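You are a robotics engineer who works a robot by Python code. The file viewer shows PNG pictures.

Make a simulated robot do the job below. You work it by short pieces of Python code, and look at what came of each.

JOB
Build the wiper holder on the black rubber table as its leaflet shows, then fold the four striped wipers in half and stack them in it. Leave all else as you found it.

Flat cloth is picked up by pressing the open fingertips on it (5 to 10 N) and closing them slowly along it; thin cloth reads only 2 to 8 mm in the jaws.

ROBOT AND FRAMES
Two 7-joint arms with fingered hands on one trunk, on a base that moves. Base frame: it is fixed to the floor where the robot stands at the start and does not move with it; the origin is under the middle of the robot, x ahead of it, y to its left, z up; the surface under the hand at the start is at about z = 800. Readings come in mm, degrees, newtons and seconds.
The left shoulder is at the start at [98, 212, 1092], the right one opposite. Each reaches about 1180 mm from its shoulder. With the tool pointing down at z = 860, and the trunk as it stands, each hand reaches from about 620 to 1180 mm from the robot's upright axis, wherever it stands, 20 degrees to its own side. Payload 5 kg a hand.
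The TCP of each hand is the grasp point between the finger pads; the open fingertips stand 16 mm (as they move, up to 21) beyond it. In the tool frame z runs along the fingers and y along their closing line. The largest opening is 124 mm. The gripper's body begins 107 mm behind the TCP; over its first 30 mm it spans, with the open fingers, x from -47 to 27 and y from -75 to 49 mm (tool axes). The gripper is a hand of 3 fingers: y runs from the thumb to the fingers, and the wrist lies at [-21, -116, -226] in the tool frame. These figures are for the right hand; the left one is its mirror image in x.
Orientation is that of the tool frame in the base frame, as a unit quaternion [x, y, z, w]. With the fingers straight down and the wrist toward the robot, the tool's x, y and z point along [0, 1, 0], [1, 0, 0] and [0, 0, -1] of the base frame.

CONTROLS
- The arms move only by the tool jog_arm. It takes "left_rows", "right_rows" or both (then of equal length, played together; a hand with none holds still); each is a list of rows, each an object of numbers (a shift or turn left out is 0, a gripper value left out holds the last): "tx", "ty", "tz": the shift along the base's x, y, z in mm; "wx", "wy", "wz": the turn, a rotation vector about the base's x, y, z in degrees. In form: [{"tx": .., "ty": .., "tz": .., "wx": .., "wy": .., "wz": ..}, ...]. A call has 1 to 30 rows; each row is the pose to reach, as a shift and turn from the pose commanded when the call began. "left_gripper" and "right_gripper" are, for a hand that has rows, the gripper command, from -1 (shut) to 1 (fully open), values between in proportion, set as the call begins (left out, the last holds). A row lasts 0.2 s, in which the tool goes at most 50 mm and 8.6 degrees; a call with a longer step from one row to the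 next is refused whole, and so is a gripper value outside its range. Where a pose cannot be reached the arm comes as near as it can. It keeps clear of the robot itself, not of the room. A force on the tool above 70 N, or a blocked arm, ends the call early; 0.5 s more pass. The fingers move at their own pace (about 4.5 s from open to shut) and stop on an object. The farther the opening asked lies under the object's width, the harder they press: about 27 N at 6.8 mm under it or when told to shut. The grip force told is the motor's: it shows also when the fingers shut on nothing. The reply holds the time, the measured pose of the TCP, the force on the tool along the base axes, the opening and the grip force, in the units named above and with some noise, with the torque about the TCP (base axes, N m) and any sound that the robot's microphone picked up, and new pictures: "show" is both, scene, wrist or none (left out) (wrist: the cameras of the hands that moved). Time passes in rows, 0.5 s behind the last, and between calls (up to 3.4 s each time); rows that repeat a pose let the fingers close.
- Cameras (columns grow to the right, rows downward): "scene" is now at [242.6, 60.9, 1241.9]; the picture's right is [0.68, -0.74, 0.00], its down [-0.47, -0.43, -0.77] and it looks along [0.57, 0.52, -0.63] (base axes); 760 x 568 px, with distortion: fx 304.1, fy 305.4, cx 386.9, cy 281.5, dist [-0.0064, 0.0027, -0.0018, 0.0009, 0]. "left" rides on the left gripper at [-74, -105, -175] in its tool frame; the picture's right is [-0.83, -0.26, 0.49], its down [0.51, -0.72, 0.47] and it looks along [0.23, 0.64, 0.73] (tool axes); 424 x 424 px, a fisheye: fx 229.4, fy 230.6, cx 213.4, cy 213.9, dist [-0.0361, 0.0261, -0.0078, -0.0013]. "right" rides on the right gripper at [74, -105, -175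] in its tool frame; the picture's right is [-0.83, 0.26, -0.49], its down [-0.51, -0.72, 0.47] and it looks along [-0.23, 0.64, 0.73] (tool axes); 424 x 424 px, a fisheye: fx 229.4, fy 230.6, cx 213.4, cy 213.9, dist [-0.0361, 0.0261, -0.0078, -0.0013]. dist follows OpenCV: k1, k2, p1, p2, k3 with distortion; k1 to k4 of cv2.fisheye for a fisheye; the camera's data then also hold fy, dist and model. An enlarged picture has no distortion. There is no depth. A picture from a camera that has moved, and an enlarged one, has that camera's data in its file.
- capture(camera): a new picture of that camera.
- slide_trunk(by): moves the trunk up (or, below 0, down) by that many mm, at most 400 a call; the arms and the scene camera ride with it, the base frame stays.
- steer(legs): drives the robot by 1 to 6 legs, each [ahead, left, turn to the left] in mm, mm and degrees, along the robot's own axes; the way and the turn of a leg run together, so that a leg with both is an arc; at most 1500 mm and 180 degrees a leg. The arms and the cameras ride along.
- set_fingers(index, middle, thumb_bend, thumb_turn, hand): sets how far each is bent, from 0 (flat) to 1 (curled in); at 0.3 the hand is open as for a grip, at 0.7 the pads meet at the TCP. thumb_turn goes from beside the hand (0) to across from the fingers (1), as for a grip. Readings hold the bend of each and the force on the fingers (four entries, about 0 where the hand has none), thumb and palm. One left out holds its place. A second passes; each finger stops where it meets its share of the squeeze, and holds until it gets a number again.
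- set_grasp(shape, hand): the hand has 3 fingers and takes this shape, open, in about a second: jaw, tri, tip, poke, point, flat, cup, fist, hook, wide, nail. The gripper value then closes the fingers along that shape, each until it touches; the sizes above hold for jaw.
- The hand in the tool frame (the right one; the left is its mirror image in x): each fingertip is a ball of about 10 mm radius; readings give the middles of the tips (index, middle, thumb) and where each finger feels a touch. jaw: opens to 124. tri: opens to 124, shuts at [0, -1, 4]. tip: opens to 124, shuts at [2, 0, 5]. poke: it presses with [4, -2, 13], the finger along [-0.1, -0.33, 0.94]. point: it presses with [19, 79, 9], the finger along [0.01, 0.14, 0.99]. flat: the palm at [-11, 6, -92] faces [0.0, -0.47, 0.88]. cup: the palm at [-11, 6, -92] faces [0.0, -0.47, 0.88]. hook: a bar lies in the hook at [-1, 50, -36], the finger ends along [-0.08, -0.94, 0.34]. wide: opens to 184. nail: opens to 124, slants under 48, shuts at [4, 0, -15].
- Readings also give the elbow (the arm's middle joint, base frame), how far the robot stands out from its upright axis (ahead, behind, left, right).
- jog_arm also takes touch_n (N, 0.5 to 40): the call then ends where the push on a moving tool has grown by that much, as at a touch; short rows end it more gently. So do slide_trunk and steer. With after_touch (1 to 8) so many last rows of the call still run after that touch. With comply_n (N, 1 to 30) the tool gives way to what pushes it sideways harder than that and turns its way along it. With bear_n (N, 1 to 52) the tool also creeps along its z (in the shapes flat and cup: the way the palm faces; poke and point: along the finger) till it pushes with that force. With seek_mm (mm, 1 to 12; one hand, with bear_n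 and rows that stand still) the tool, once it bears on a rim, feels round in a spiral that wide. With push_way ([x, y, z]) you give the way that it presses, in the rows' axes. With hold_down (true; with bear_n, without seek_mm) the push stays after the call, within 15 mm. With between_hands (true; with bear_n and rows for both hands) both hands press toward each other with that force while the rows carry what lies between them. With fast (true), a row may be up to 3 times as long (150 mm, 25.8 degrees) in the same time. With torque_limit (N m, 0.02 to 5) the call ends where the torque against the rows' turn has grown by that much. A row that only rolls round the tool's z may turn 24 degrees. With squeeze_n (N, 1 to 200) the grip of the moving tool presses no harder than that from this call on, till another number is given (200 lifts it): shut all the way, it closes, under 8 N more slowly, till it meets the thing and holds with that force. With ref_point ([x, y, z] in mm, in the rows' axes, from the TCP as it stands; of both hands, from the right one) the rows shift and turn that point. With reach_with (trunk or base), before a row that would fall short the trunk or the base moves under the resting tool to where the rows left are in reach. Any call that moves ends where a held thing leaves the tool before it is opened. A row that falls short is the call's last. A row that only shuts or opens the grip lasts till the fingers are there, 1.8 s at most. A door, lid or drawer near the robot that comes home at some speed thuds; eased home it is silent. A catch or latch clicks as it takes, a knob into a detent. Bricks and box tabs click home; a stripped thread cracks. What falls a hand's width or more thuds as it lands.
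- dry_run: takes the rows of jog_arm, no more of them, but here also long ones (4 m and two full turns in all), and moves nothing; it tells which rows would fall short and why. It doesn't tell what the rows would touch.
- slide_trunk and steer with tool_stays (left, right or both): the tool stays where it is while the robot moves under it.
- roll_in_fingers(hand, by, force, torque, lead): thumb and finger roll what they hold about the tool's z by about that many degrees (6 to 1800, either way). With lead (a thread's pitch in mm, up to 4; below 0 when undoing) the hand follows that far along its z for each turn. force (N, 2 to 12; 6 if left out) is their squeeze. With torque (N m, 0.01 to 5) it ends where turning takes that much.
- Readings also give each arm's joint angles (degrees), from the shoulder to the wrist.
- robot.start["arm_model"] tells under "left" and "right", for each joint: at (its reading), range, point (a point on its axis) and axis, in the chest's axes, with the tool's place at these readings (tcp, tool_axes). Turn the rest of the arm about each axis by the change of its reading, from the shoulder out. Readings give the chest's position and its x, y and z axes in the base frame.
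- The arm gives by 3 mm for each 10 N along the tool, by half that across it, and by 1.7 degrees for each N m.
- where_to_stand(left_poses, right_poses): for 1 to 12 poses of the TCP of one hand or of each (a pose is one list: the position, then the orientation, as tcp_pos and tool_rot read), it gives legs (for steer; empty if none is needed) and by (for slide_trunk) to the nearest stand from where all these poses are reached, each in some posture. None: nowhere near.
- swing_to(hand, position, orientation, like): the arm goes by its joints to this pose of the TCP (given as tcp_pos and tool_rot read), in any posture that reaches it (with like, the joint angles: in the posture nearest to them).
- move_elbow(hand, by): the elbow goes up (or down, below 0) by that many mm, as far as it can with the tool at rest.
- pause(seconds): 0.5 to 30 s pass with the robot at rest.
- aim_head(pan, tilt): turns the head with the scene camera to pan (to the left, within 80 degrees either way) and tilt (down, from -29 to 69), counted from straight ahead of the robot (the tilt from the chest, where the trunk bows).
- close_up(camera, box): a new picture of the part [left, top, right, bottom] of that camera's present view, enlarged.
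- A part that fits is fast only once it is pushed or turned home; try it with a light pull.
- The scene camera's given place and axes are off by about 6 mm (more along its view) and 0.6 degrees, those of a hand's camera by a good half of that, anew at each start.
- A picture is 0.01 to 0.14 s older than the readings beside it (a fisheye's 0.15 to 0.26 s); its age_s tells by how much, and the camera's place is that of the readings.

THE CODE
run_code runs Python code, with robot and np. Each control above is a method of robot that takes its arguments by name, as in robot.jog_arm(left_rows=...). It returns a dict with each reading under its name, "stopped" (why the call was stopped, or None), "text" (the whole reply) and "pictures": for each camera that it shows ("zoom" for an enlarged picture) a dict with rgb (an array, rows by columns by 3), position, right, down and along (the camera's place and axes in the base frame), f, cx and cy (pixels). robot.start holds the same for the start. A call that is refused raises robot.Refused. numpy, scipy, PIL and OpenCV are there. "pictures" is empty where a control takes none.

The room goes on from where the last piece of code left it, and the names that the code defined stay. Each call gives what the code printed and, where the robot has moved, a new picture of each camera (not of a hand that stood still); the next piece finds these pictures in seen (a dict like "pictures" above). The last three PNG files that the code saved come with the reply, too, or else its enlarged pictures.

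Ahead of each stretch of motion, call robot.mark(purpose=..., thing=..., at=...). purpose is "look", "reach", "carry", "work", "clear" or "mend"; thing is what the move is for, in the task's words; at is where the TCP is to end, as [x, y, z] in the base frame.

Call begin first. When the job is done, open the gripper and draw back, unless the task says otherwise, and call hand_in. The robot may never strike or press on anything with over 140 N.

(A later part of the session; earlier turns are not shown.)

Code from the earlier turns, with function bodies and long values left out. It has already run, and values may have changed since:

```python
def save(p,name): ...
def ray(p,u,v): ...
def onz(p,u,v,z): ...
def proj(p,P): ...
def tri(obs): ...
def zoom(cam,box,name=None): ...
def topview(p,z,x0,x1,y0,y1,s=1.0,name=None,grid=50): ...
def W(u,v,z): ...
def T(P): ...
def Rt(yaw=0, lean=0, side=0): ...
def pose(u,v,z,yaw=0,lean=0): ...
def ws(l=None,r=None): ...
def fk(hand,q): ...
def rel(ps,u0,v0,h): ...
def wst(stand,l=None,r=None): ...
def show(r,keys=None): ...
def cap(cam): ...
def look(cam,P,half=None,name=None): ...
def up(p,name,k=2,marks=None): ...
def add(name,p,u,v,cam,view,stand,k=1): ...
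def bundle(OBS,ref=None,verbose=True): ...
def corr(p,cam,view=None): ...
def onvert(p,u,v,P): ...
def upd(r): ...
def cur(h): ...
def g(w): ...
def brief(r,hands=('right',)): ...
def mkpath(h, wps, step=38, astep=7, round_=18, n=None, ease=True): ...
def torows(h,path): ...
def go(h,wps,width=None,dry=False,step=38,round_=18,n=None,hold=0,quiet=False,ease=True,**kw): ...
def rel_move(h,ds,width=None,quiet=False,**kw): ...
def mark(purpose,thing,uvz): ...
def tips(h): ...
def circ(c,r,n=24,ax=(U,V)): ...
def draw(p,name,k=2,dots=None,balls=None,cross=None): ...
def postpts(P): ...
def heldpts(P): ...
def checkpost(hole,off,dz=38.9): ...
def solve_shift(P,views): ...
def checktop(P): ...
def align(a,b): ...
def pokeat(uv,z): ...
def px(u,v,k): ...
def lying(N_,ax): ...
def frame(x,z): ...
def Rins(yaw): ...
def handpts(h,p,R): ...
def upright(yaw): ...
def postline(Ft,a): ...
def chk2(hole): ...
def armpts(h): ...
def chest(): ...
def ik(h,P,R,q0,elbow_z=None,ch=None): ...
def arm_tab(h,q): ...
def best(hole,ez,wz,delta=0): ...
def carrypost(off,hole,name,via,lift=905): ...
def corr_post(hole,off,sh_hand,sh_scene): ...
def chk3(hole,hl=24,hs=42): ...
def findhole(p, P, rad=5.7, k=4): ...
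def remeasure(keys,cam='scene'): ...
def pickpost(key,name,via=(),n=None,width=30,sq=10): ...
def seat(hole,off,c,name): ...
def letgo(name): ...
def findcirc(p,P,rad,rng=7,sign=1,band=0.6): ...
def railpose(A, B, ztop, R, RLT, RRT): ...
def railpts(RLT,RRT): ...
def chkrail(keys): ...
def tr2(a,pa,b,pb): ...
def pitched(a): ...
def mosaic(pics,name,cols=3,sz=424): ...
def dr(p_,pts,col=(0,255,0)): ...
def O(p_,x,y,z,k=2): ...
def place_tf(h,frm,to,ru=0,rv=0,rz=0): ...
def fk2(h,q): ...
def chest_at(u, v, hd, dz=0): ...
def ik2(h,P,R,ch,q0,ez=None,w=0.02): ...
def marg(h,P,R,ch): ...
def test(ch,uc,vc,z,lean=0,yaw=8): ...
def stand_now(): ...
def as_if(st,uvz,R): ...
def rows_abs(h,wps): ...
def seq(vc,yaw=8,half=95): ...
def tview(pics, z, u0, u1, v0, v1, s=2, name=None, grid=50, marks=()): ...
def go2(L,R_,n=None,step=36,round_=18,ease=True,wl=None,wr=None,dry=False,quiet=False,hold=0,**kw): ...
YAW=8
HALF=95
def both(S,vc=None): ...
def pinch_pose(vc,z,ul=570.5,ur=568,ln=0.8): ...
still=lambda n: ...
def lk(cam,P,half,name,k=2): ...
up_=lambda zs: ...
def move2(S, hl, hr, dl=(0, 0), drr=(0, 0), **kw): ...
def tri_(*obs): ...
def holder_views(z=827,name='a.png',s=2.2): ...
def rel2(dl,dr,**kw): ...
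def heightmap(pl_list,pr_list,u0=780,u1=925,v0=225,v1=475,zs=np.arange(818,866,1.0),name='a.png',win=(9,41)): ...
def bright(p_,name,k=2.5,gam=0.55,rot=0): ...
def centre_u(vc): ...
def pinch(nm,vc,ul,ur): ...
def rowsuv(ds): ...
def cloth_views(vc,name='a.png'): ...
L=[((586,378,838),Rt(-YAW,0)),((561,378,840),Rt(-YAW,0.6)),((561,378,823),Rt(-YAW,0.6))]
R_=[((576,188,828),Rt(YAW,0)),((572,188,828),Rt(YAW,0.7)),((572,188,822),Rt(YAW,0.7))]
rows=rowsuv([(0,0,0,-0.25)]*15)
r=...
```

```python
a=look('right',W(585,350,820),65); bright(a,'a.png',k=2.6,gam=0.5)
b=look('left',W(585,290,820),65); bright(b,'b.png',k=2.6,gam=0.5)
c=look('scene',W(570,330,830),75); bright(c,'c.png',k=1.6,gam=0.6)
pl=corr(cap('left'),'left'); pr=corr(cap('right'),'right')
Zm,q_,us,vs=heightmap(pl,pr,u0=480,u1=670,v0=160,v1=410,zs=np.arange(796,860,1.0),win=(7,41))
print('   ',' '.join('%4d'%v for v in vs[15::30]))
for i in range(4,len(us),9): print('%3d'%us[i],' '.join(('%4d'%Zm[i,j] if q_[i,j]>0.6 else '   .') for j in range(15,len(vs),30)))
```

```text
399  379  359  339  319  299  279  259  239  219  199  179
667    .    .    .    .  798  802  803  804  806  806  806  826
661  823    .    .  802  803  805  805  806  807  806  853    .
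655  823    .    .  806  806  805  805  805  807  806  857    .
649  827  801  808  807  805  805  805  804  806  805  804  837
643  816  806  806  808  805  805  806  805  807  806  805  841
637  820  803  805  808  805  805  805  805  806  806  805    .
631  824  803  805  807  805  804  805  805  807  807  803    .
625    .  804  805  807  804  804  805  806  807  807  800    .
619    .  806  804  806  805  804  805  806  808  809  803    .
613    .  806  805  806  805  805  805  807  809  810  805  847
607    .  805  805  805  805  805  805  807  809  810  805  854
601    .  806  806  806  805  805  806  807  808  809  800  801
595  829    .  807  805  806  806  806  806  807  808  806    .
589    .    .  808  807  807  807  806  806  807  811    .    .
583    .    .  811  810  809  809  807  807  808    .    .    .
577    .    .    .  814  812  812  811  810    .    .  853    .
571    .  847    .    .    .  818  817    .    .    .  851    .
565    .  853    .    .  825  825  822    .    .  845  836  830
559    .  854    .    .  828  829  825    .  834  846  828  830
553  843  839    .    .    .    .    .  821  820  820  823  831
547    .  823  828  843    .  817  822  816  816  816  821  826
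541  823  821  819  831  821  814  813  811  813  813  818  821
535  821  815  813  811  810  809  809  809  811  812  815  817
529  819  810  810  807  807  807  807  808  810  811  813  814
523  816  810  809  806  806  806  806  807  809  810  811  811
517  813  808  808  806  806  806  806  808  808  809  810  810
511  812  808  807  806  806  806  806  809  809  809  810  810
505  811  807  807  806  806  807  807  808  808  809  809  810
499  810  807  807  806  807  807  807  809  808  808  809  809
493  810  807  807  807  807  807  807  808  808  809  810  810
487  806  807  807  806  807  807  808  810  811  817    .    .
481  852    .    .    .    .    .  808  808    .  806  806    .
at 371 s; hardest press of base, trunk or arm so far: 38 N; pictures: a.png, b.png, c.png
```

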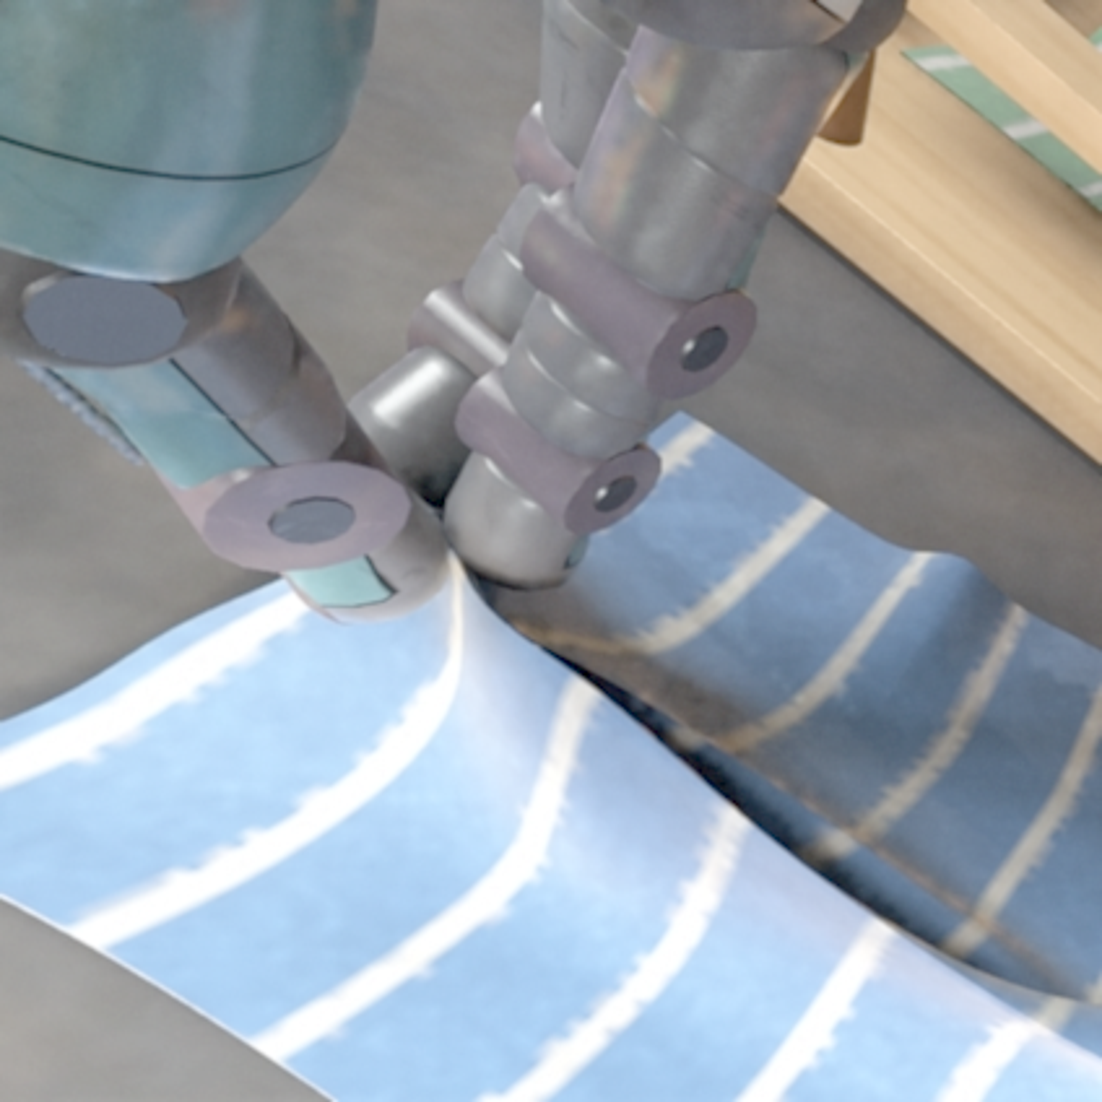

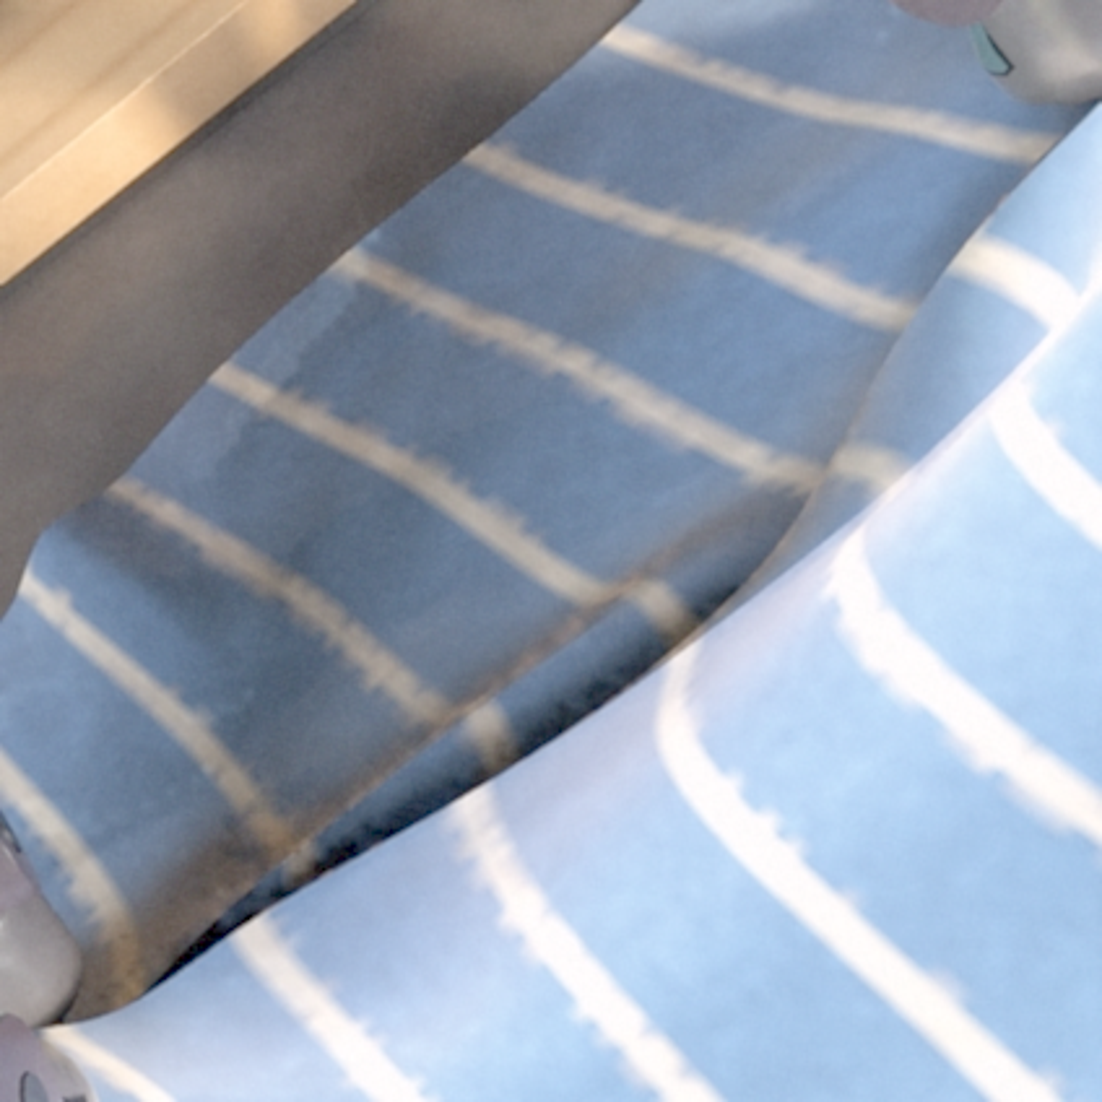

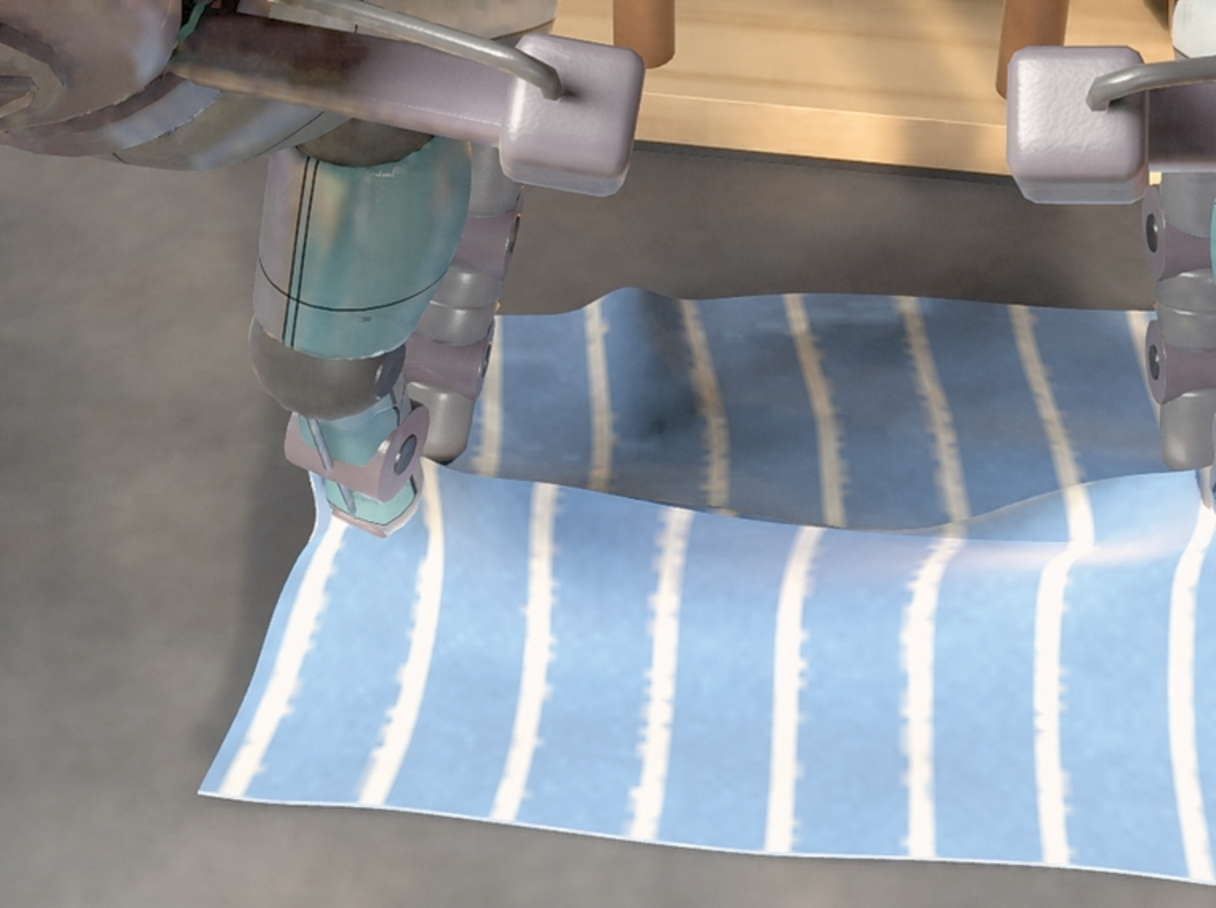

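```python
mark('mend','blue wiper',(452,188,817))
r=rel2([(2,0,-8),(5,0,-15),(6,0,-18)],[(0,0,-8),(0,0,-16),(0,0,-20)])
r=rel2([(0,0,0),(0,0,0),(0,0,0),(0,0,8),(0,0,22)],[(0,0,0),(0,0,0),(0,0,0),(0,0,8),(0,0,22)],left_gripper=g(26),right_gripper=g(26))
cloth_views(283)
L=[((540,378,862),Rt(-YAW,-2)),((490,378,850),Rt(-YAW,-4)),((490,378,824),Rt(-YAW,-4))]
R_=[((540,188,862),Rt(YAW,-2)),((493,188,850),Rt(YAW,-4)),((493,188,824),Rt(YAW,-4))]
go2(L+[((450,378,818),Rt(-YAW,-4))],R_+[((448,188,818),Rt(YAW,-4))],dry=True)
```

```text
7 right hand would fall short: row 7 (row 7: joint 4 at its end (1 is at the shoulder); short by 11.0 mm and 0.0 degrees; the last pose is in reach with the trunk moved by 50.0 mm; with reach_with the robot looks for a place from which the rows are in reach)
left fingertips at the last pose, as now bent (base frame): [[396.0, 447.0, 811.0], [396.0, 471.0, 811.0], [350.0, 453.0, 816.0]]
right fingertips at the last pose, as now bent (base frame): [[424.0, 281.0, 812.0], [433.0, 259.0, 812.0], [383.0, 258.0, 816.0]]
at 375 s; hardest press of base, trunk or arm so far: 38 N; pictures: scene, right, left, a.png
```

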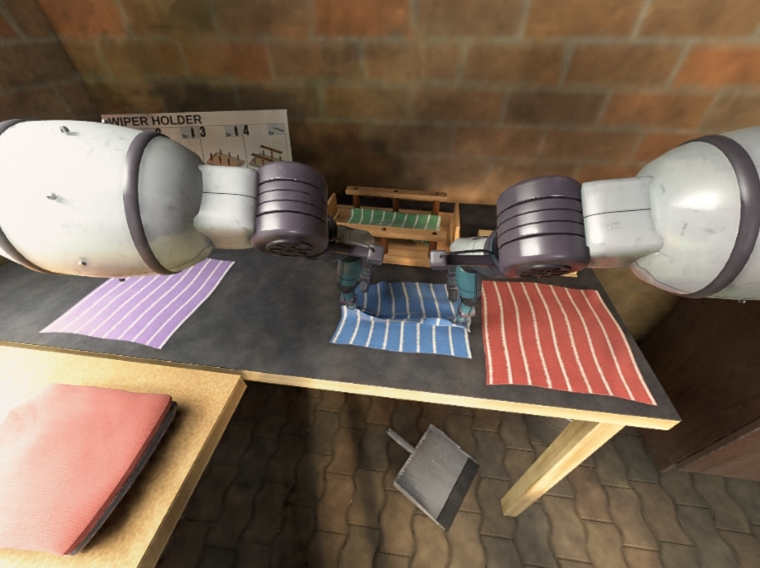

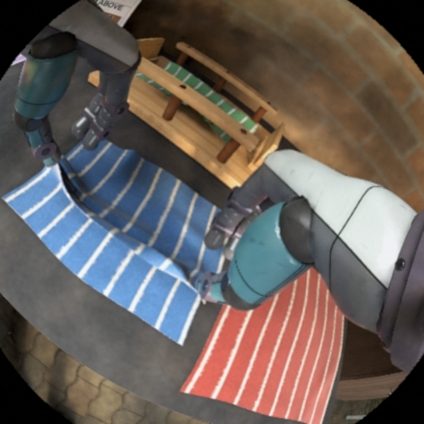

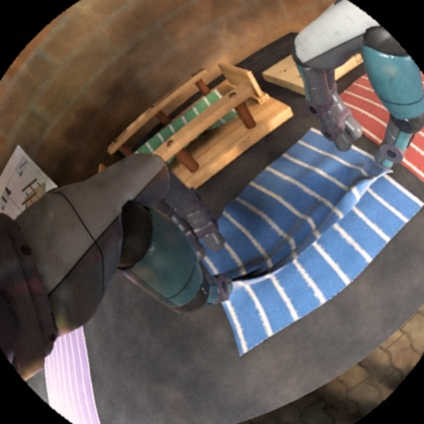

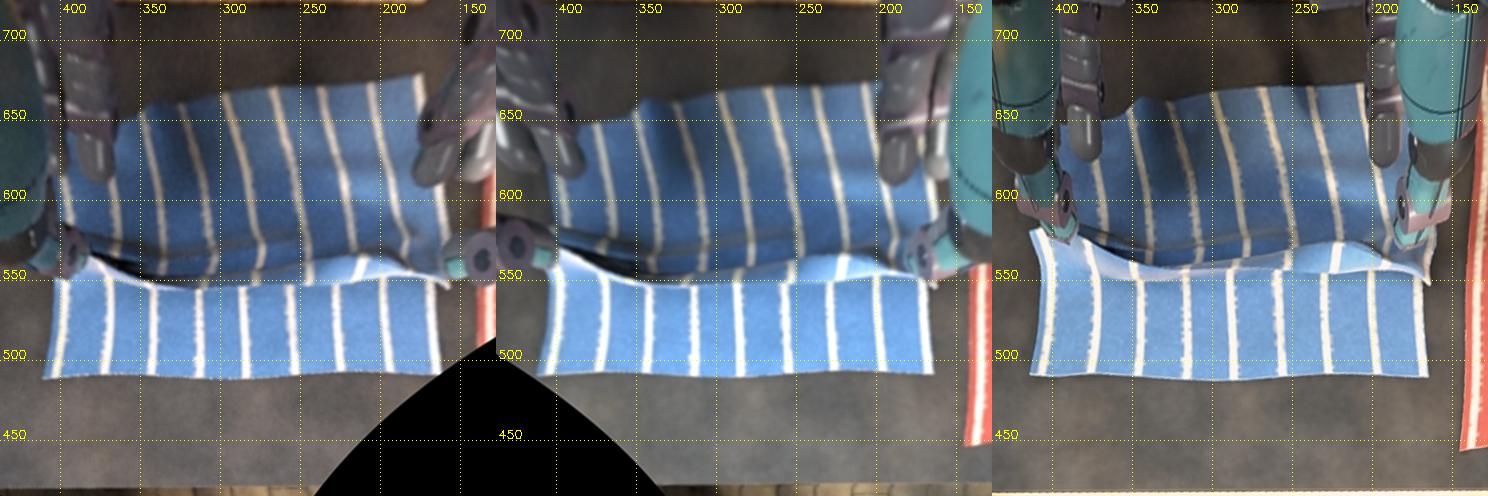

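```python
L=[((540,378,868),Rt(-YAW,-3)),((486,378,858),Rt(-YAW,-6)),((486,378,823),Rt(-YAW,-6))]
R_=[((540,188,868),Rt(YAW,-3)),((487,188,858),Rt(YAW,-7)),((487,188,823),Rt(YAW,-7))]
go2(L+[((450,378,818),Rt(-YAW,-6))],R_+[((451,188,818),Rt(YAW,-7))],dry=True)
r=go2(L,R_,step=24,round_=12,quiet=True)
rows=rowsuv([(0,0,0,0)]*4+[(-d,0,0,0) for d in (2,6,11,17,23,29,33,36)])
r=robot.jog_arm(left_rows=rows,right_rows=rows,bear_n=7); upd(r); brief(r,('left','right'))
cloth_views(283)
```

```text
7 every row is in reach
left fingertips at the last pose, as now bent (base frame): [[396.0, 447.0, 811.0], [396.0, 471.0, 810.0], [350.0, 453.0, 817.0]]
right fingertips at the last pose, as now bent (base frame): [[427.0, 281.0, 810.0], [435.0, 259.0, 810.0], [386.0, 259.0, 817.0]]
elbows [ 273.  830. 1135.] [ 393. -276. 1158.]
t 379.8 stopped: None
  left uvz [451.4 377.9 819.1] rot [ 0.1  5.3 -7.7] F [3.8 0.2 6.1] Tq [-0.07, -0.2, 0.05] w 27.4 gf 0.0 tips [[-9.4, 21.8, 5.1], [16.2, 22.6, 5.4], [-0.3, -23.7, 3.3]] ff [2.4, 0.1, 0.0, 0.1, 0.0, 0.1] q [131.1, 50.1, -104.0, 139.3, 53.4, -73.8, 81.3]
  right uvz [451.  188.1 818.7] rot [-0.6  6.4  7.7] F [3.  2.  5.6] Tq [0.16, -0.05, 0.07] w 26.4 gf 0.0 tips [[7.6, 22.2, 5.2], [-15.0, 22.0, 3.4], [0.0, -24.0, 3.7]] ff [0.2, 0.0, 0.0, 0.0, 0.0, 0.0] q [136.0, 51.8, -109.6, 143.6, 53.8, -80.2, 96.7]
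  > left joints allow a turn about the tool's z of: [240.0, -90.0]
  > right joints allow a turn about the tool's z of: [80.0, -260.0]
  > hardest press of base, trunk or arm so far: 38 N
  > stops so far: 1
at 380 s; hardest press of base, trunk or arm so far: 38 N; pictures: scene, right, left, a.png
```

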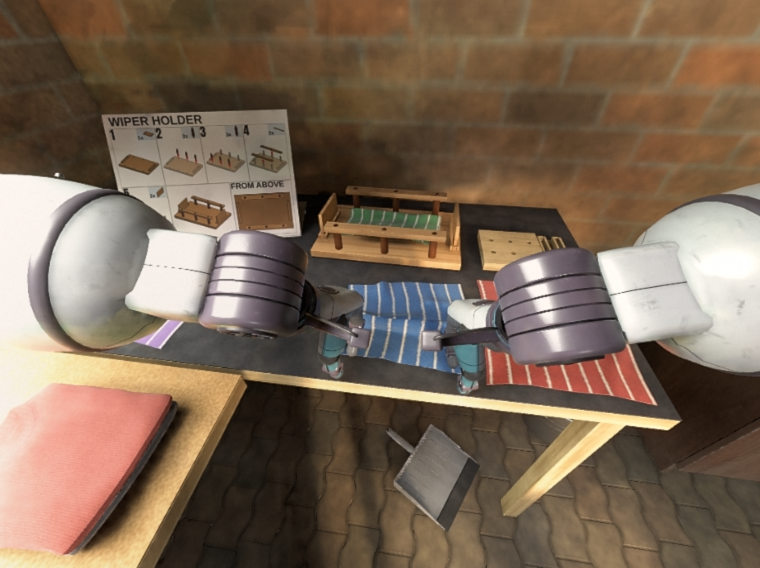

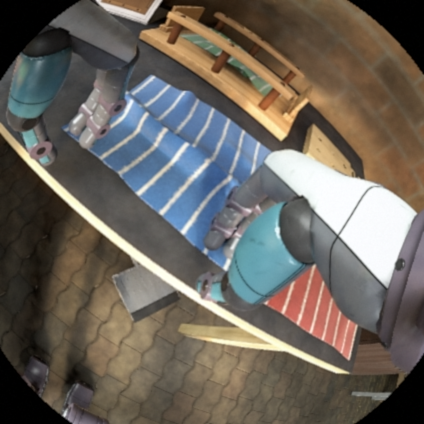

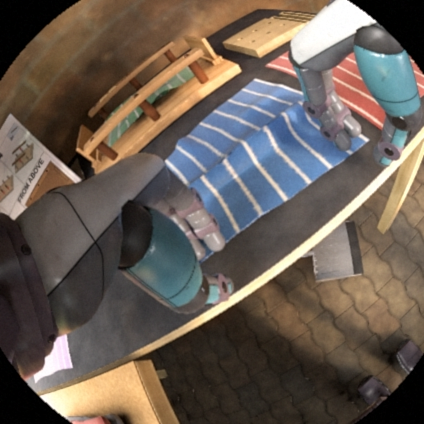

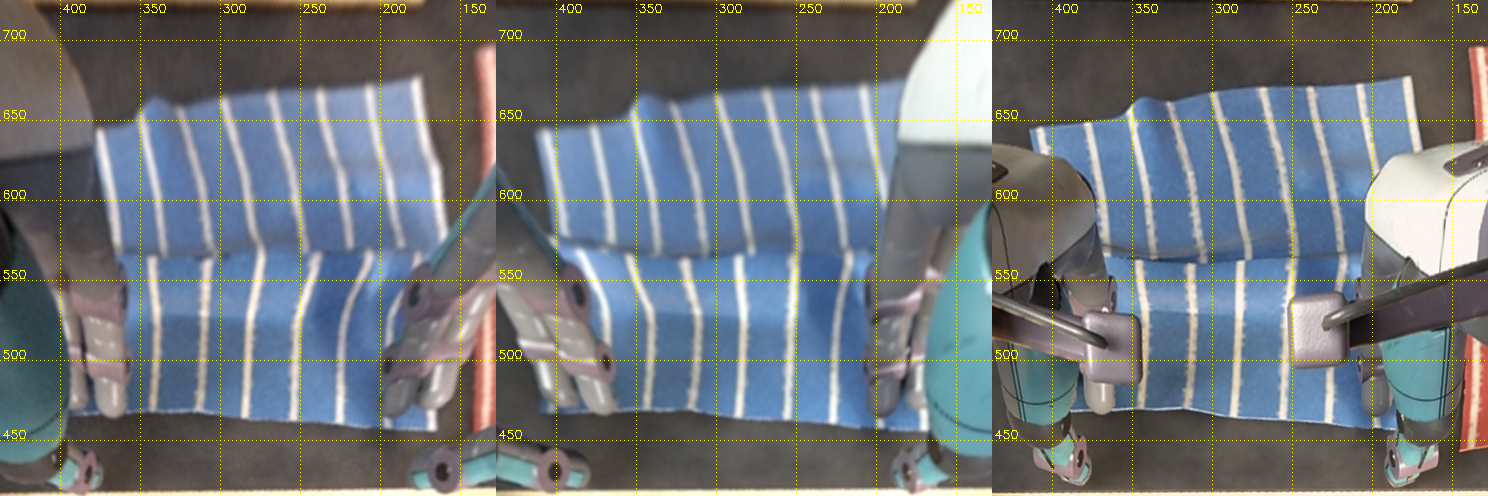

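```python
mark('mend','blue wiper',(665,188,817))
L=[((456,378,858),Rt(-YAW,-4)),((604,378,858),Rt(-YAW,-0.7)),((604,378,823),Rt(-YAW,-0.7))]
R_=[((456,188,858),Rt(YAW,-4)),((633,196,858),Rt(YAW,-0.7)),((633,200,823),Rt(YAW,-0.7))]
r=go2(L,R_,step=34,round_=15,quiet=True)
f=np.array([0.03,0.1,0.2,0.32,0.45,0.58,0.71,0.83,0.93,1.0])
r=robot.jog_arm(left_rows=rowsuv([(0,0,0,0)]*4+[(62*x,0,0,0) for x in f]),right_rows=rowsuv([(0,0,0,0)]*4+[(31*x,-9*x,0,0) for x in f]),bear_n=7); upd(r); brief(r,('left','right'))
cloth_views(283)
```

```text
elbows [ 302.  806. 1126.] [ 412. -254. 1150.]
t 385.7 stopped: None
  left uvz [662.5 377.5 817.7] rot [ 0.   0.9 -8.6] F [-4.6  0.4  6.5] Tq [-0.11, -0.11, -0.06] w 27.4 gf 0.1 tips [[-9.4, 21.8, 5.1], [15.6, 24.0, 4.6], [-0.3, -23.7, 3.3]] ff [2.7, 0.1, 0.0, 0.1, 0.0, 0.0] q [128.3, 40.6, -101.0, 110.6, 56.3, -61.8, 65.0]
  right uvz [660.7 191.4 816.8] rot [0.2 0.9 8.5] F [-3.6  0.5  7. ] Tq [0.01, 0.0, 0.07] w 24.8 gf 0.1 tips [[8.4, 24.8, 4.8], [-16.0, 22.1, 5.0], [0.8, -24.5, 3.6]] ff [2.5, 0.0, 0.1, 0.1, 0.1, 0.0] q [134.0, 48.4, -108.2, 117.5, 53.4, -65.9, 79.2]
  > left joints allow a turn about the tool's z of: [210.0, -120.0]
  > right joints allow a turn about the tool's z of: [110.0, -230.0]
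  > hardest press of base, trunk or arm so far: 38 N
  > stops so far: 1
at 386 s; hardest press of base, trunk or arm so far: 38 N; pictures: scene, right, left, a.png
```

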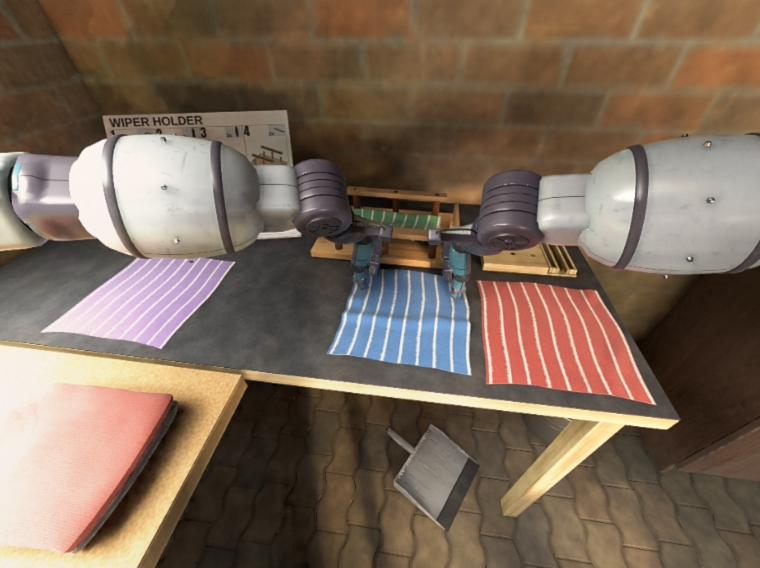

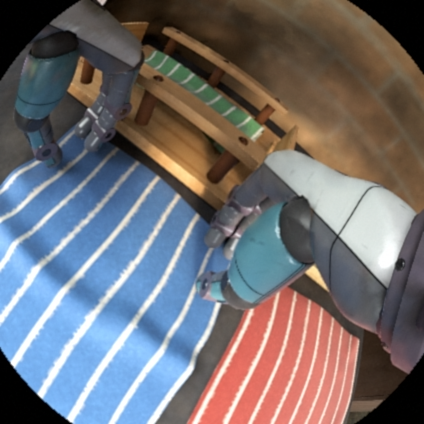

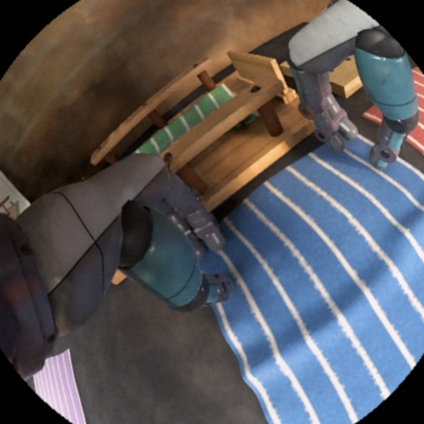

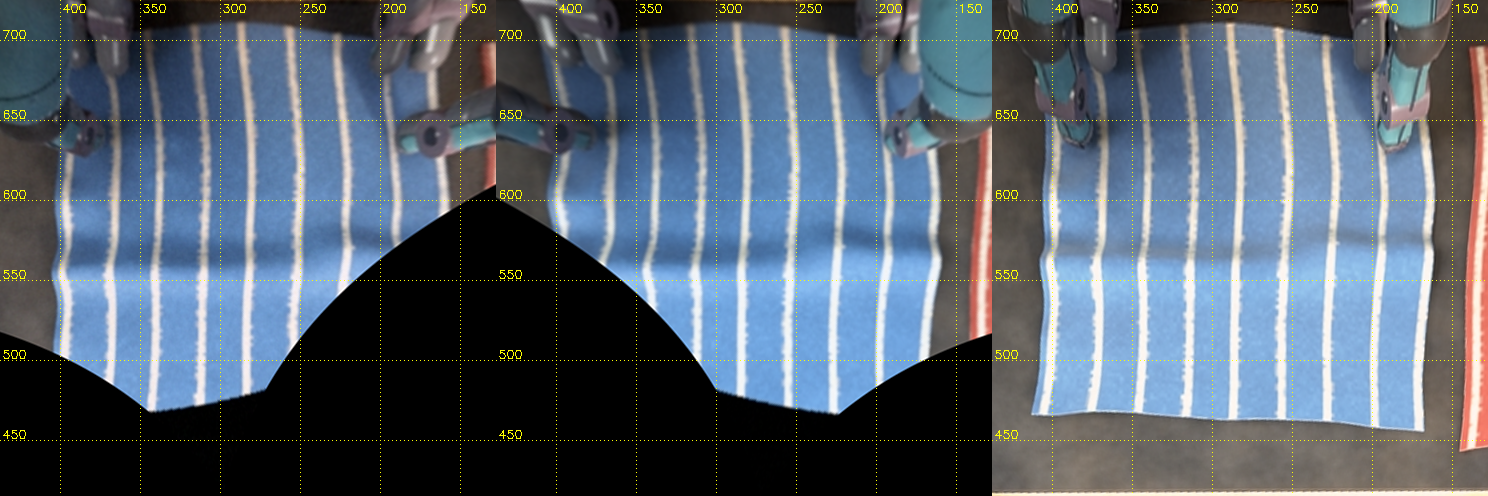

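```python
f=np.array([0.3,0.65,0.9,1.0])
r=robot.jog_arm(left_rows=rowsuv([(9*x,0,0,0) for x in f]),right_rows=rowsuv([(7*x,0,0,0) for x in f]),bear_n=7); upd(r); brief(r,('left','right'))
cloth_views(283)
```

```text
t 387.3 stopped: None
  left uvz [670.8 377.8 817.5] rot [-0.2  0.7 -8.6] F [-5.6  0.   7.7] Tq [-0.14, -0.14, -0.1] w 26.7 gf 0.0 tips [[-9.4, 21.8, 5.1], [15.4, 23.8, 4.6], [-0.3, -23.7, 3.3]] ff [3.1, 0.1, 0.0, 0.1, 0.0, 0.0] q [128.1, 40.2, -100.7, 109.4, 56.7, -61.4, 64.1]
  right uvz [668.3 191.1 816.8] rot [0.  0.9 8.5] F [-3.1  0.7  5.8] Tq [0.02, 0.01, 0.07] w 25.4 gf 0.0 tips [[8.9, 24.1, 4.5], [-16.0, 22.1, 5.0], [0.3, -24.2, 3.7]] ff [0.5, 0.1, 0.1, 0.0, 0.1, 0.0] q [133.8, 48.1, -108.0, 116.4, 53.6, -65.6, 78.4]
  > left joints allow a turn about the tool's z of: [210.0, -120.0]
  > right joints allow a turn about the tool's z of: [110.0, -220.0]
  > hardest press of base, trunk or arm so far: 38 N
  > stops so far: 1
at 387 s; hardest press of base, trunk or arm so far: 38 N; pictures: scene, right, left, a.png
```

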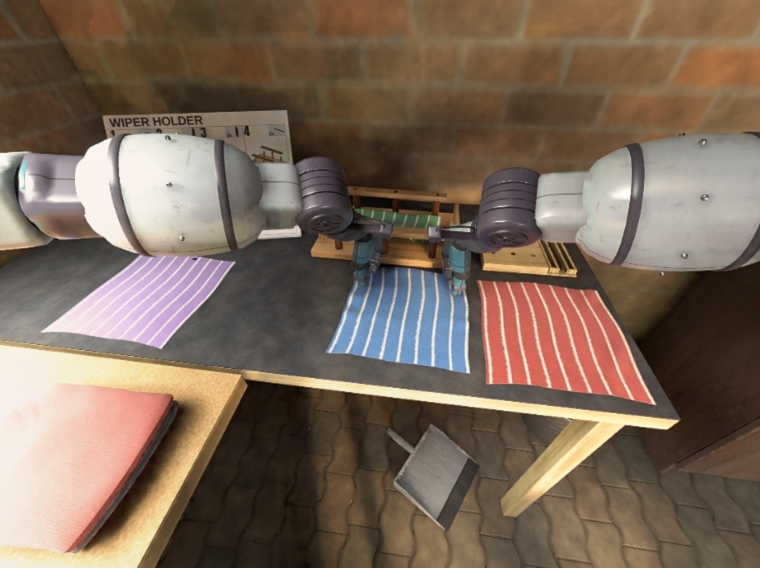

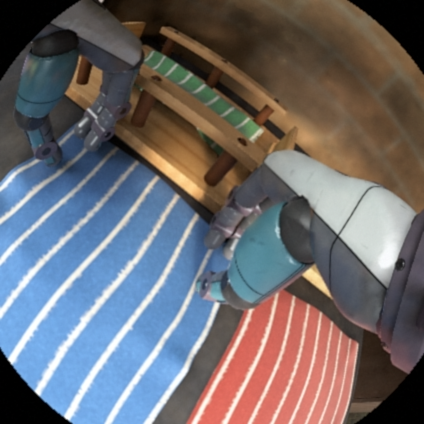

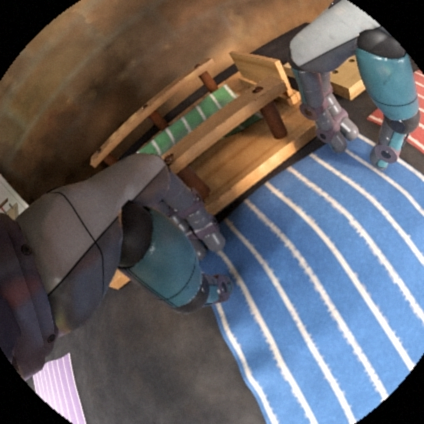

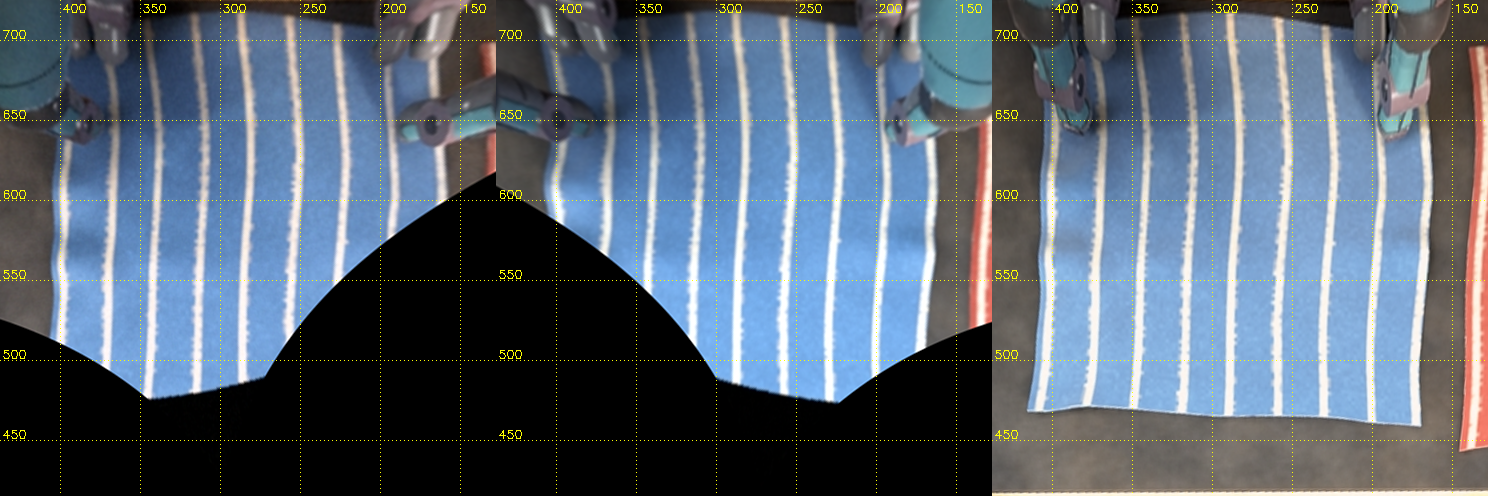

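```python
mark('reach','blue wiper',(585,191,817))
L=[((668,378,838),Rt(-YAW,0)),((593,381,838),Rt(-YAW,0.5)),((593,381,822),Rt(-YAW,0.5))]
R_=[((666,191,838),Rt(YAW,0)),((585.5,192,838),Rt(YAW,0.7)),((585.5,192,821),Rt(YAW,0.7))]
r=rel2([(0,0,5),(0,0,12)],[(0,0,5),(0,0,12)])
r=go2(L,R_,n=7,round_=10,wl=40,wr=40,quiet=True)
FREE={h:np.array(r[h+'_torque']) for h in ('left','right')}; print('free',FREE)
r=robot.jog_arm(left_rows=still(4),right_rows=still(4),bear_n=8); upd(r); brief(r,('left','right'))
cloth_views(283)
```

```text
elbows [ 295.  814. 1114.] [ 399. -273. 1140.]
free {'left': array([ 0. , -0.1,  0. ]), 'right': array([0. , 0.1, 0.1])}
t 391.7 stopped: None
  left uvz [592.8 381.1 817.6] rot [ 0.3 -0.4 -7.9] F [0.1 1.1 8. ] Tq [-0.05, 0.23, -0.02] w 38.9 gf 0.1 tips [[-8.2, 29.6, 5.4], [16.2, 29.7, 4.7], [0.0, -31.2, 4.5]] ff [0.0, 0.0, 0.0, 0.0, 6.3, 0.1] q [128.1, 45.4, -101.0, 122.4, 50.8, -66.4, 72.0]
  right uvz [585.1 191.4 816.2] rot [ 0.2 -0.6  7.8] F [ 0.4 -1.5  7.2] Tq [-0.09, 0.26, 0.1] w 40.9 gf 0.1 tips [[9.2, 28.6, 4.6], [-15.2, 30.2, 3.6], [-1.3, -30.4, 3.2]] ff [0.1, 0.0, 0.0, 0.0, 0.0, 0.0] q [133.8, 51.1, -108.2, 129.3, 48.0, -72.4, 87.7]
  > left joints allow a turn about the tool's z of: [230.0, -110.0]
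  > right joints allow a turn about the tool's z of: [90.0, -240.0]
  > hardest press of base, trunk or arm so far: 38 N
  > stops so far: 1
at 392 s; hardest press of base, trunk or arm so far: 38 N; pictures: scene, right, left, a.png
```

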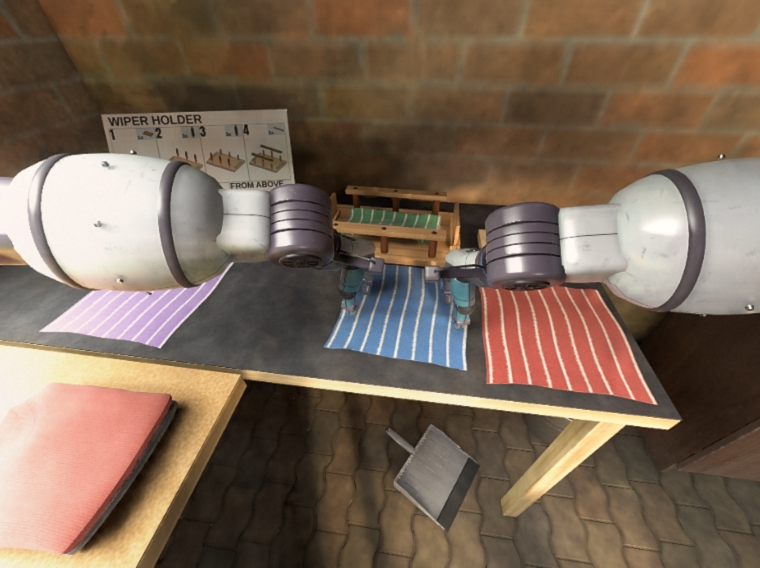

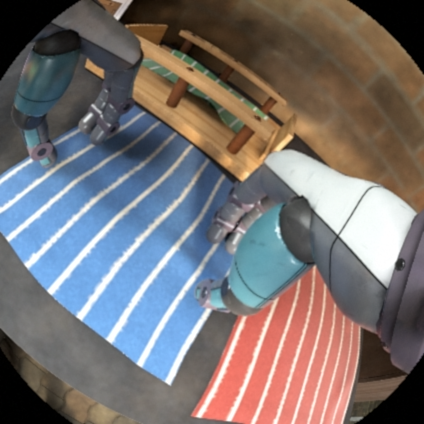

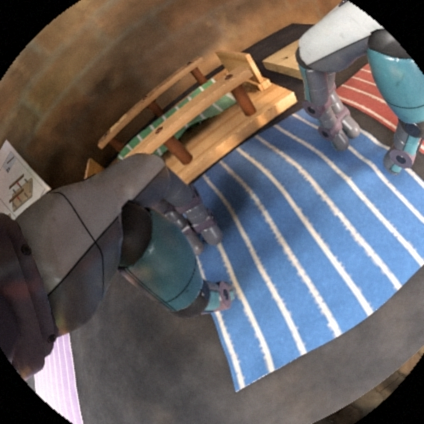

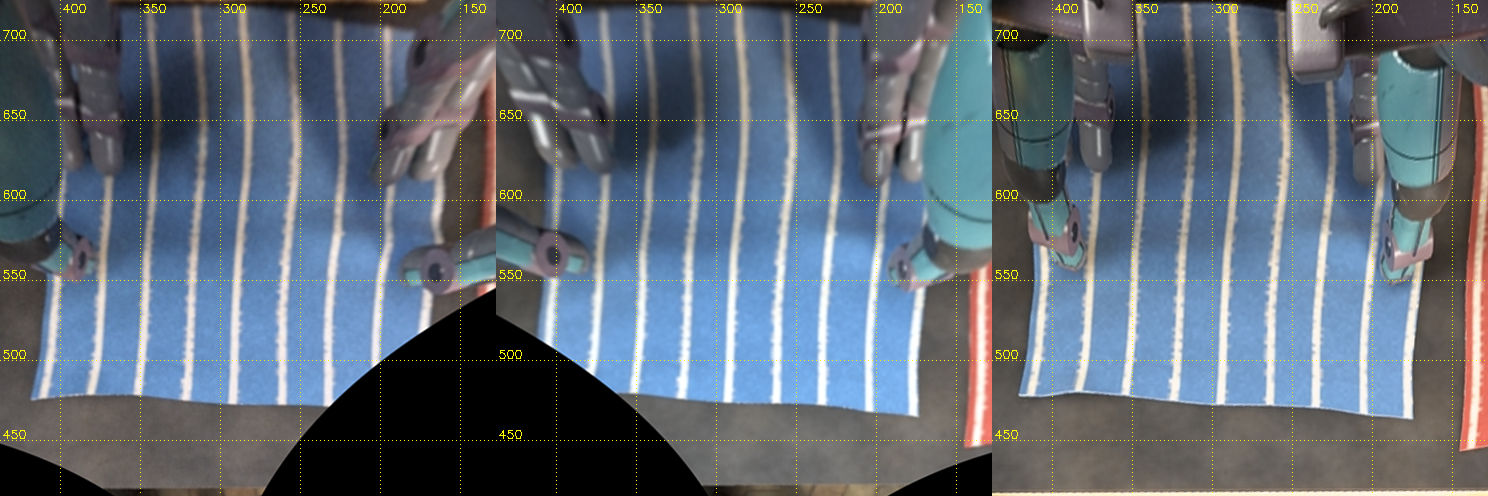

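```python
import inspect
print(YAW, HALF)
cloth_views(290)
```

```text
<lambda> (n)
8 95
at 392 s; hardest press of base, trunk or arm so far: 38 N; pictures: a.png
```

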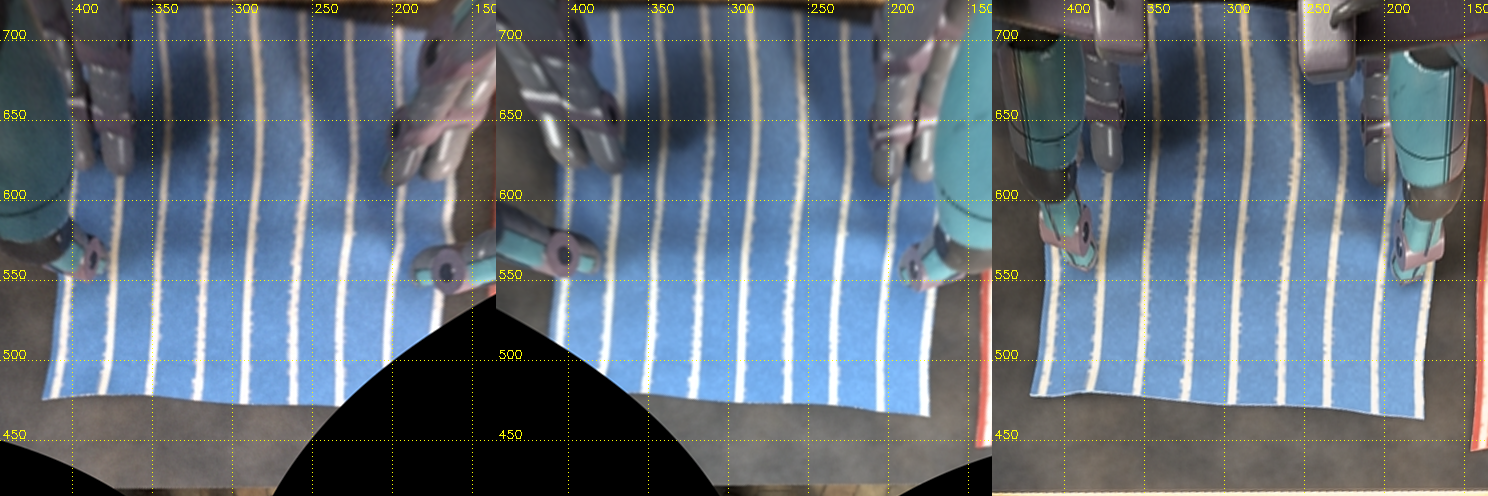

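```python
mark('reach','blue wiper',(600,381,817))
L=[((593.5,381,823),Rt(-YAW,0.4)),((600,381,823),Rt(-YAW,0.4)),((600,381,819.5),Rt(-YAW,0.4))]
R_=[((585.5,192,822),Rt(YAW,0.4)),((591.5,192,822),Rt(YAW,0.4)),((591.5,192,818),Rt(YAW,0.4))]
for h in ('left','right'):
    p,R=cur(h); print(h,T(p),T((R*Rt(-YAW if h=='left' else YAW,0).inv()).as_rotvec(degrees=True)))
print(T((Rt(-YAW,0.4)*Rt(-YAW,0).inv()).as_rotvec(degrees=True)))
```

```text
left [592.8 381.1 817.6] [ 0.3 -0.4  0.1]
right [585.1 191.4 816.2] [ 0.2 -0.6 -0.2]
[-0.1 -0.4 -0. ]
at 392 s; hardest press of base, trunk or arm so far: 38 N; pictures: none, as the robot has not moved
```

```python
r=robot.jog_arm(left_rows=rowsuv([(0,0,7,0.3),(4,0,8,0.5),(7,0,7,0.6),(7,0,4,0.6)]),right_rows=rowsuv([(0,0,7,0.2),(4,0,8,0.3),(6.5,0,7,0.4),(6.5,0,4,0.4)])); upd(r)
r=robot.jog_arm(left_rows=still(5),right_rows=still(5),bear_n=8); upd(r); brief(r,('left','right'))
cloth_views(290)
```

```text
t 394.2 stopped: None
  left uvz [600.5 380.5 817.1] rot [ 0.2  0.1 -7.9] F [1.1 0.9 7.7] Tq [-0.07, 0.01, -0.04] w 34.0 gf 0.5 tips [[-8.6, 26.2, 3.4], [16.1, 25.1, 3.5], [0.1, -23.8, 3.0]] ff [1.1, 0.0, 0.1, 0.1, 0.0, 0.0] q [127.8, 44.9, -100.4, 121.0, 51.9, -66.2, 70.8]
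  right uvz [591.6 191.6 817. ] rot [ 0.2 -0.3  7.9] F [ 0.6 -0.6  8.8] Tq [-0.09, 0.36, 0.07] w 39.6 gf 0.1 tips [[8.8, 30.3, 4.9], [-15.2, 30.2, 3.6], [0.1, -30.5, 3.9]] ff [0.0, 0.1, 0.1, 0.0, 0.0, 0.0] q [133.5, 51.0, -107.7, 128.3, 48.7, -72.0, 86.6]
  > left joints allow a turn about the tool's z of: [220.0, -110.0]
  > right joints allow a turn about the tool's z of: [90.0, -240.0]
  > hardest press of base, trunk or arm so far: 38 N
  > stops so far: 1
at 394 s; hardest press of base, trunk or arm so far: 38 N; pictures: scene, right, left, a.png
```

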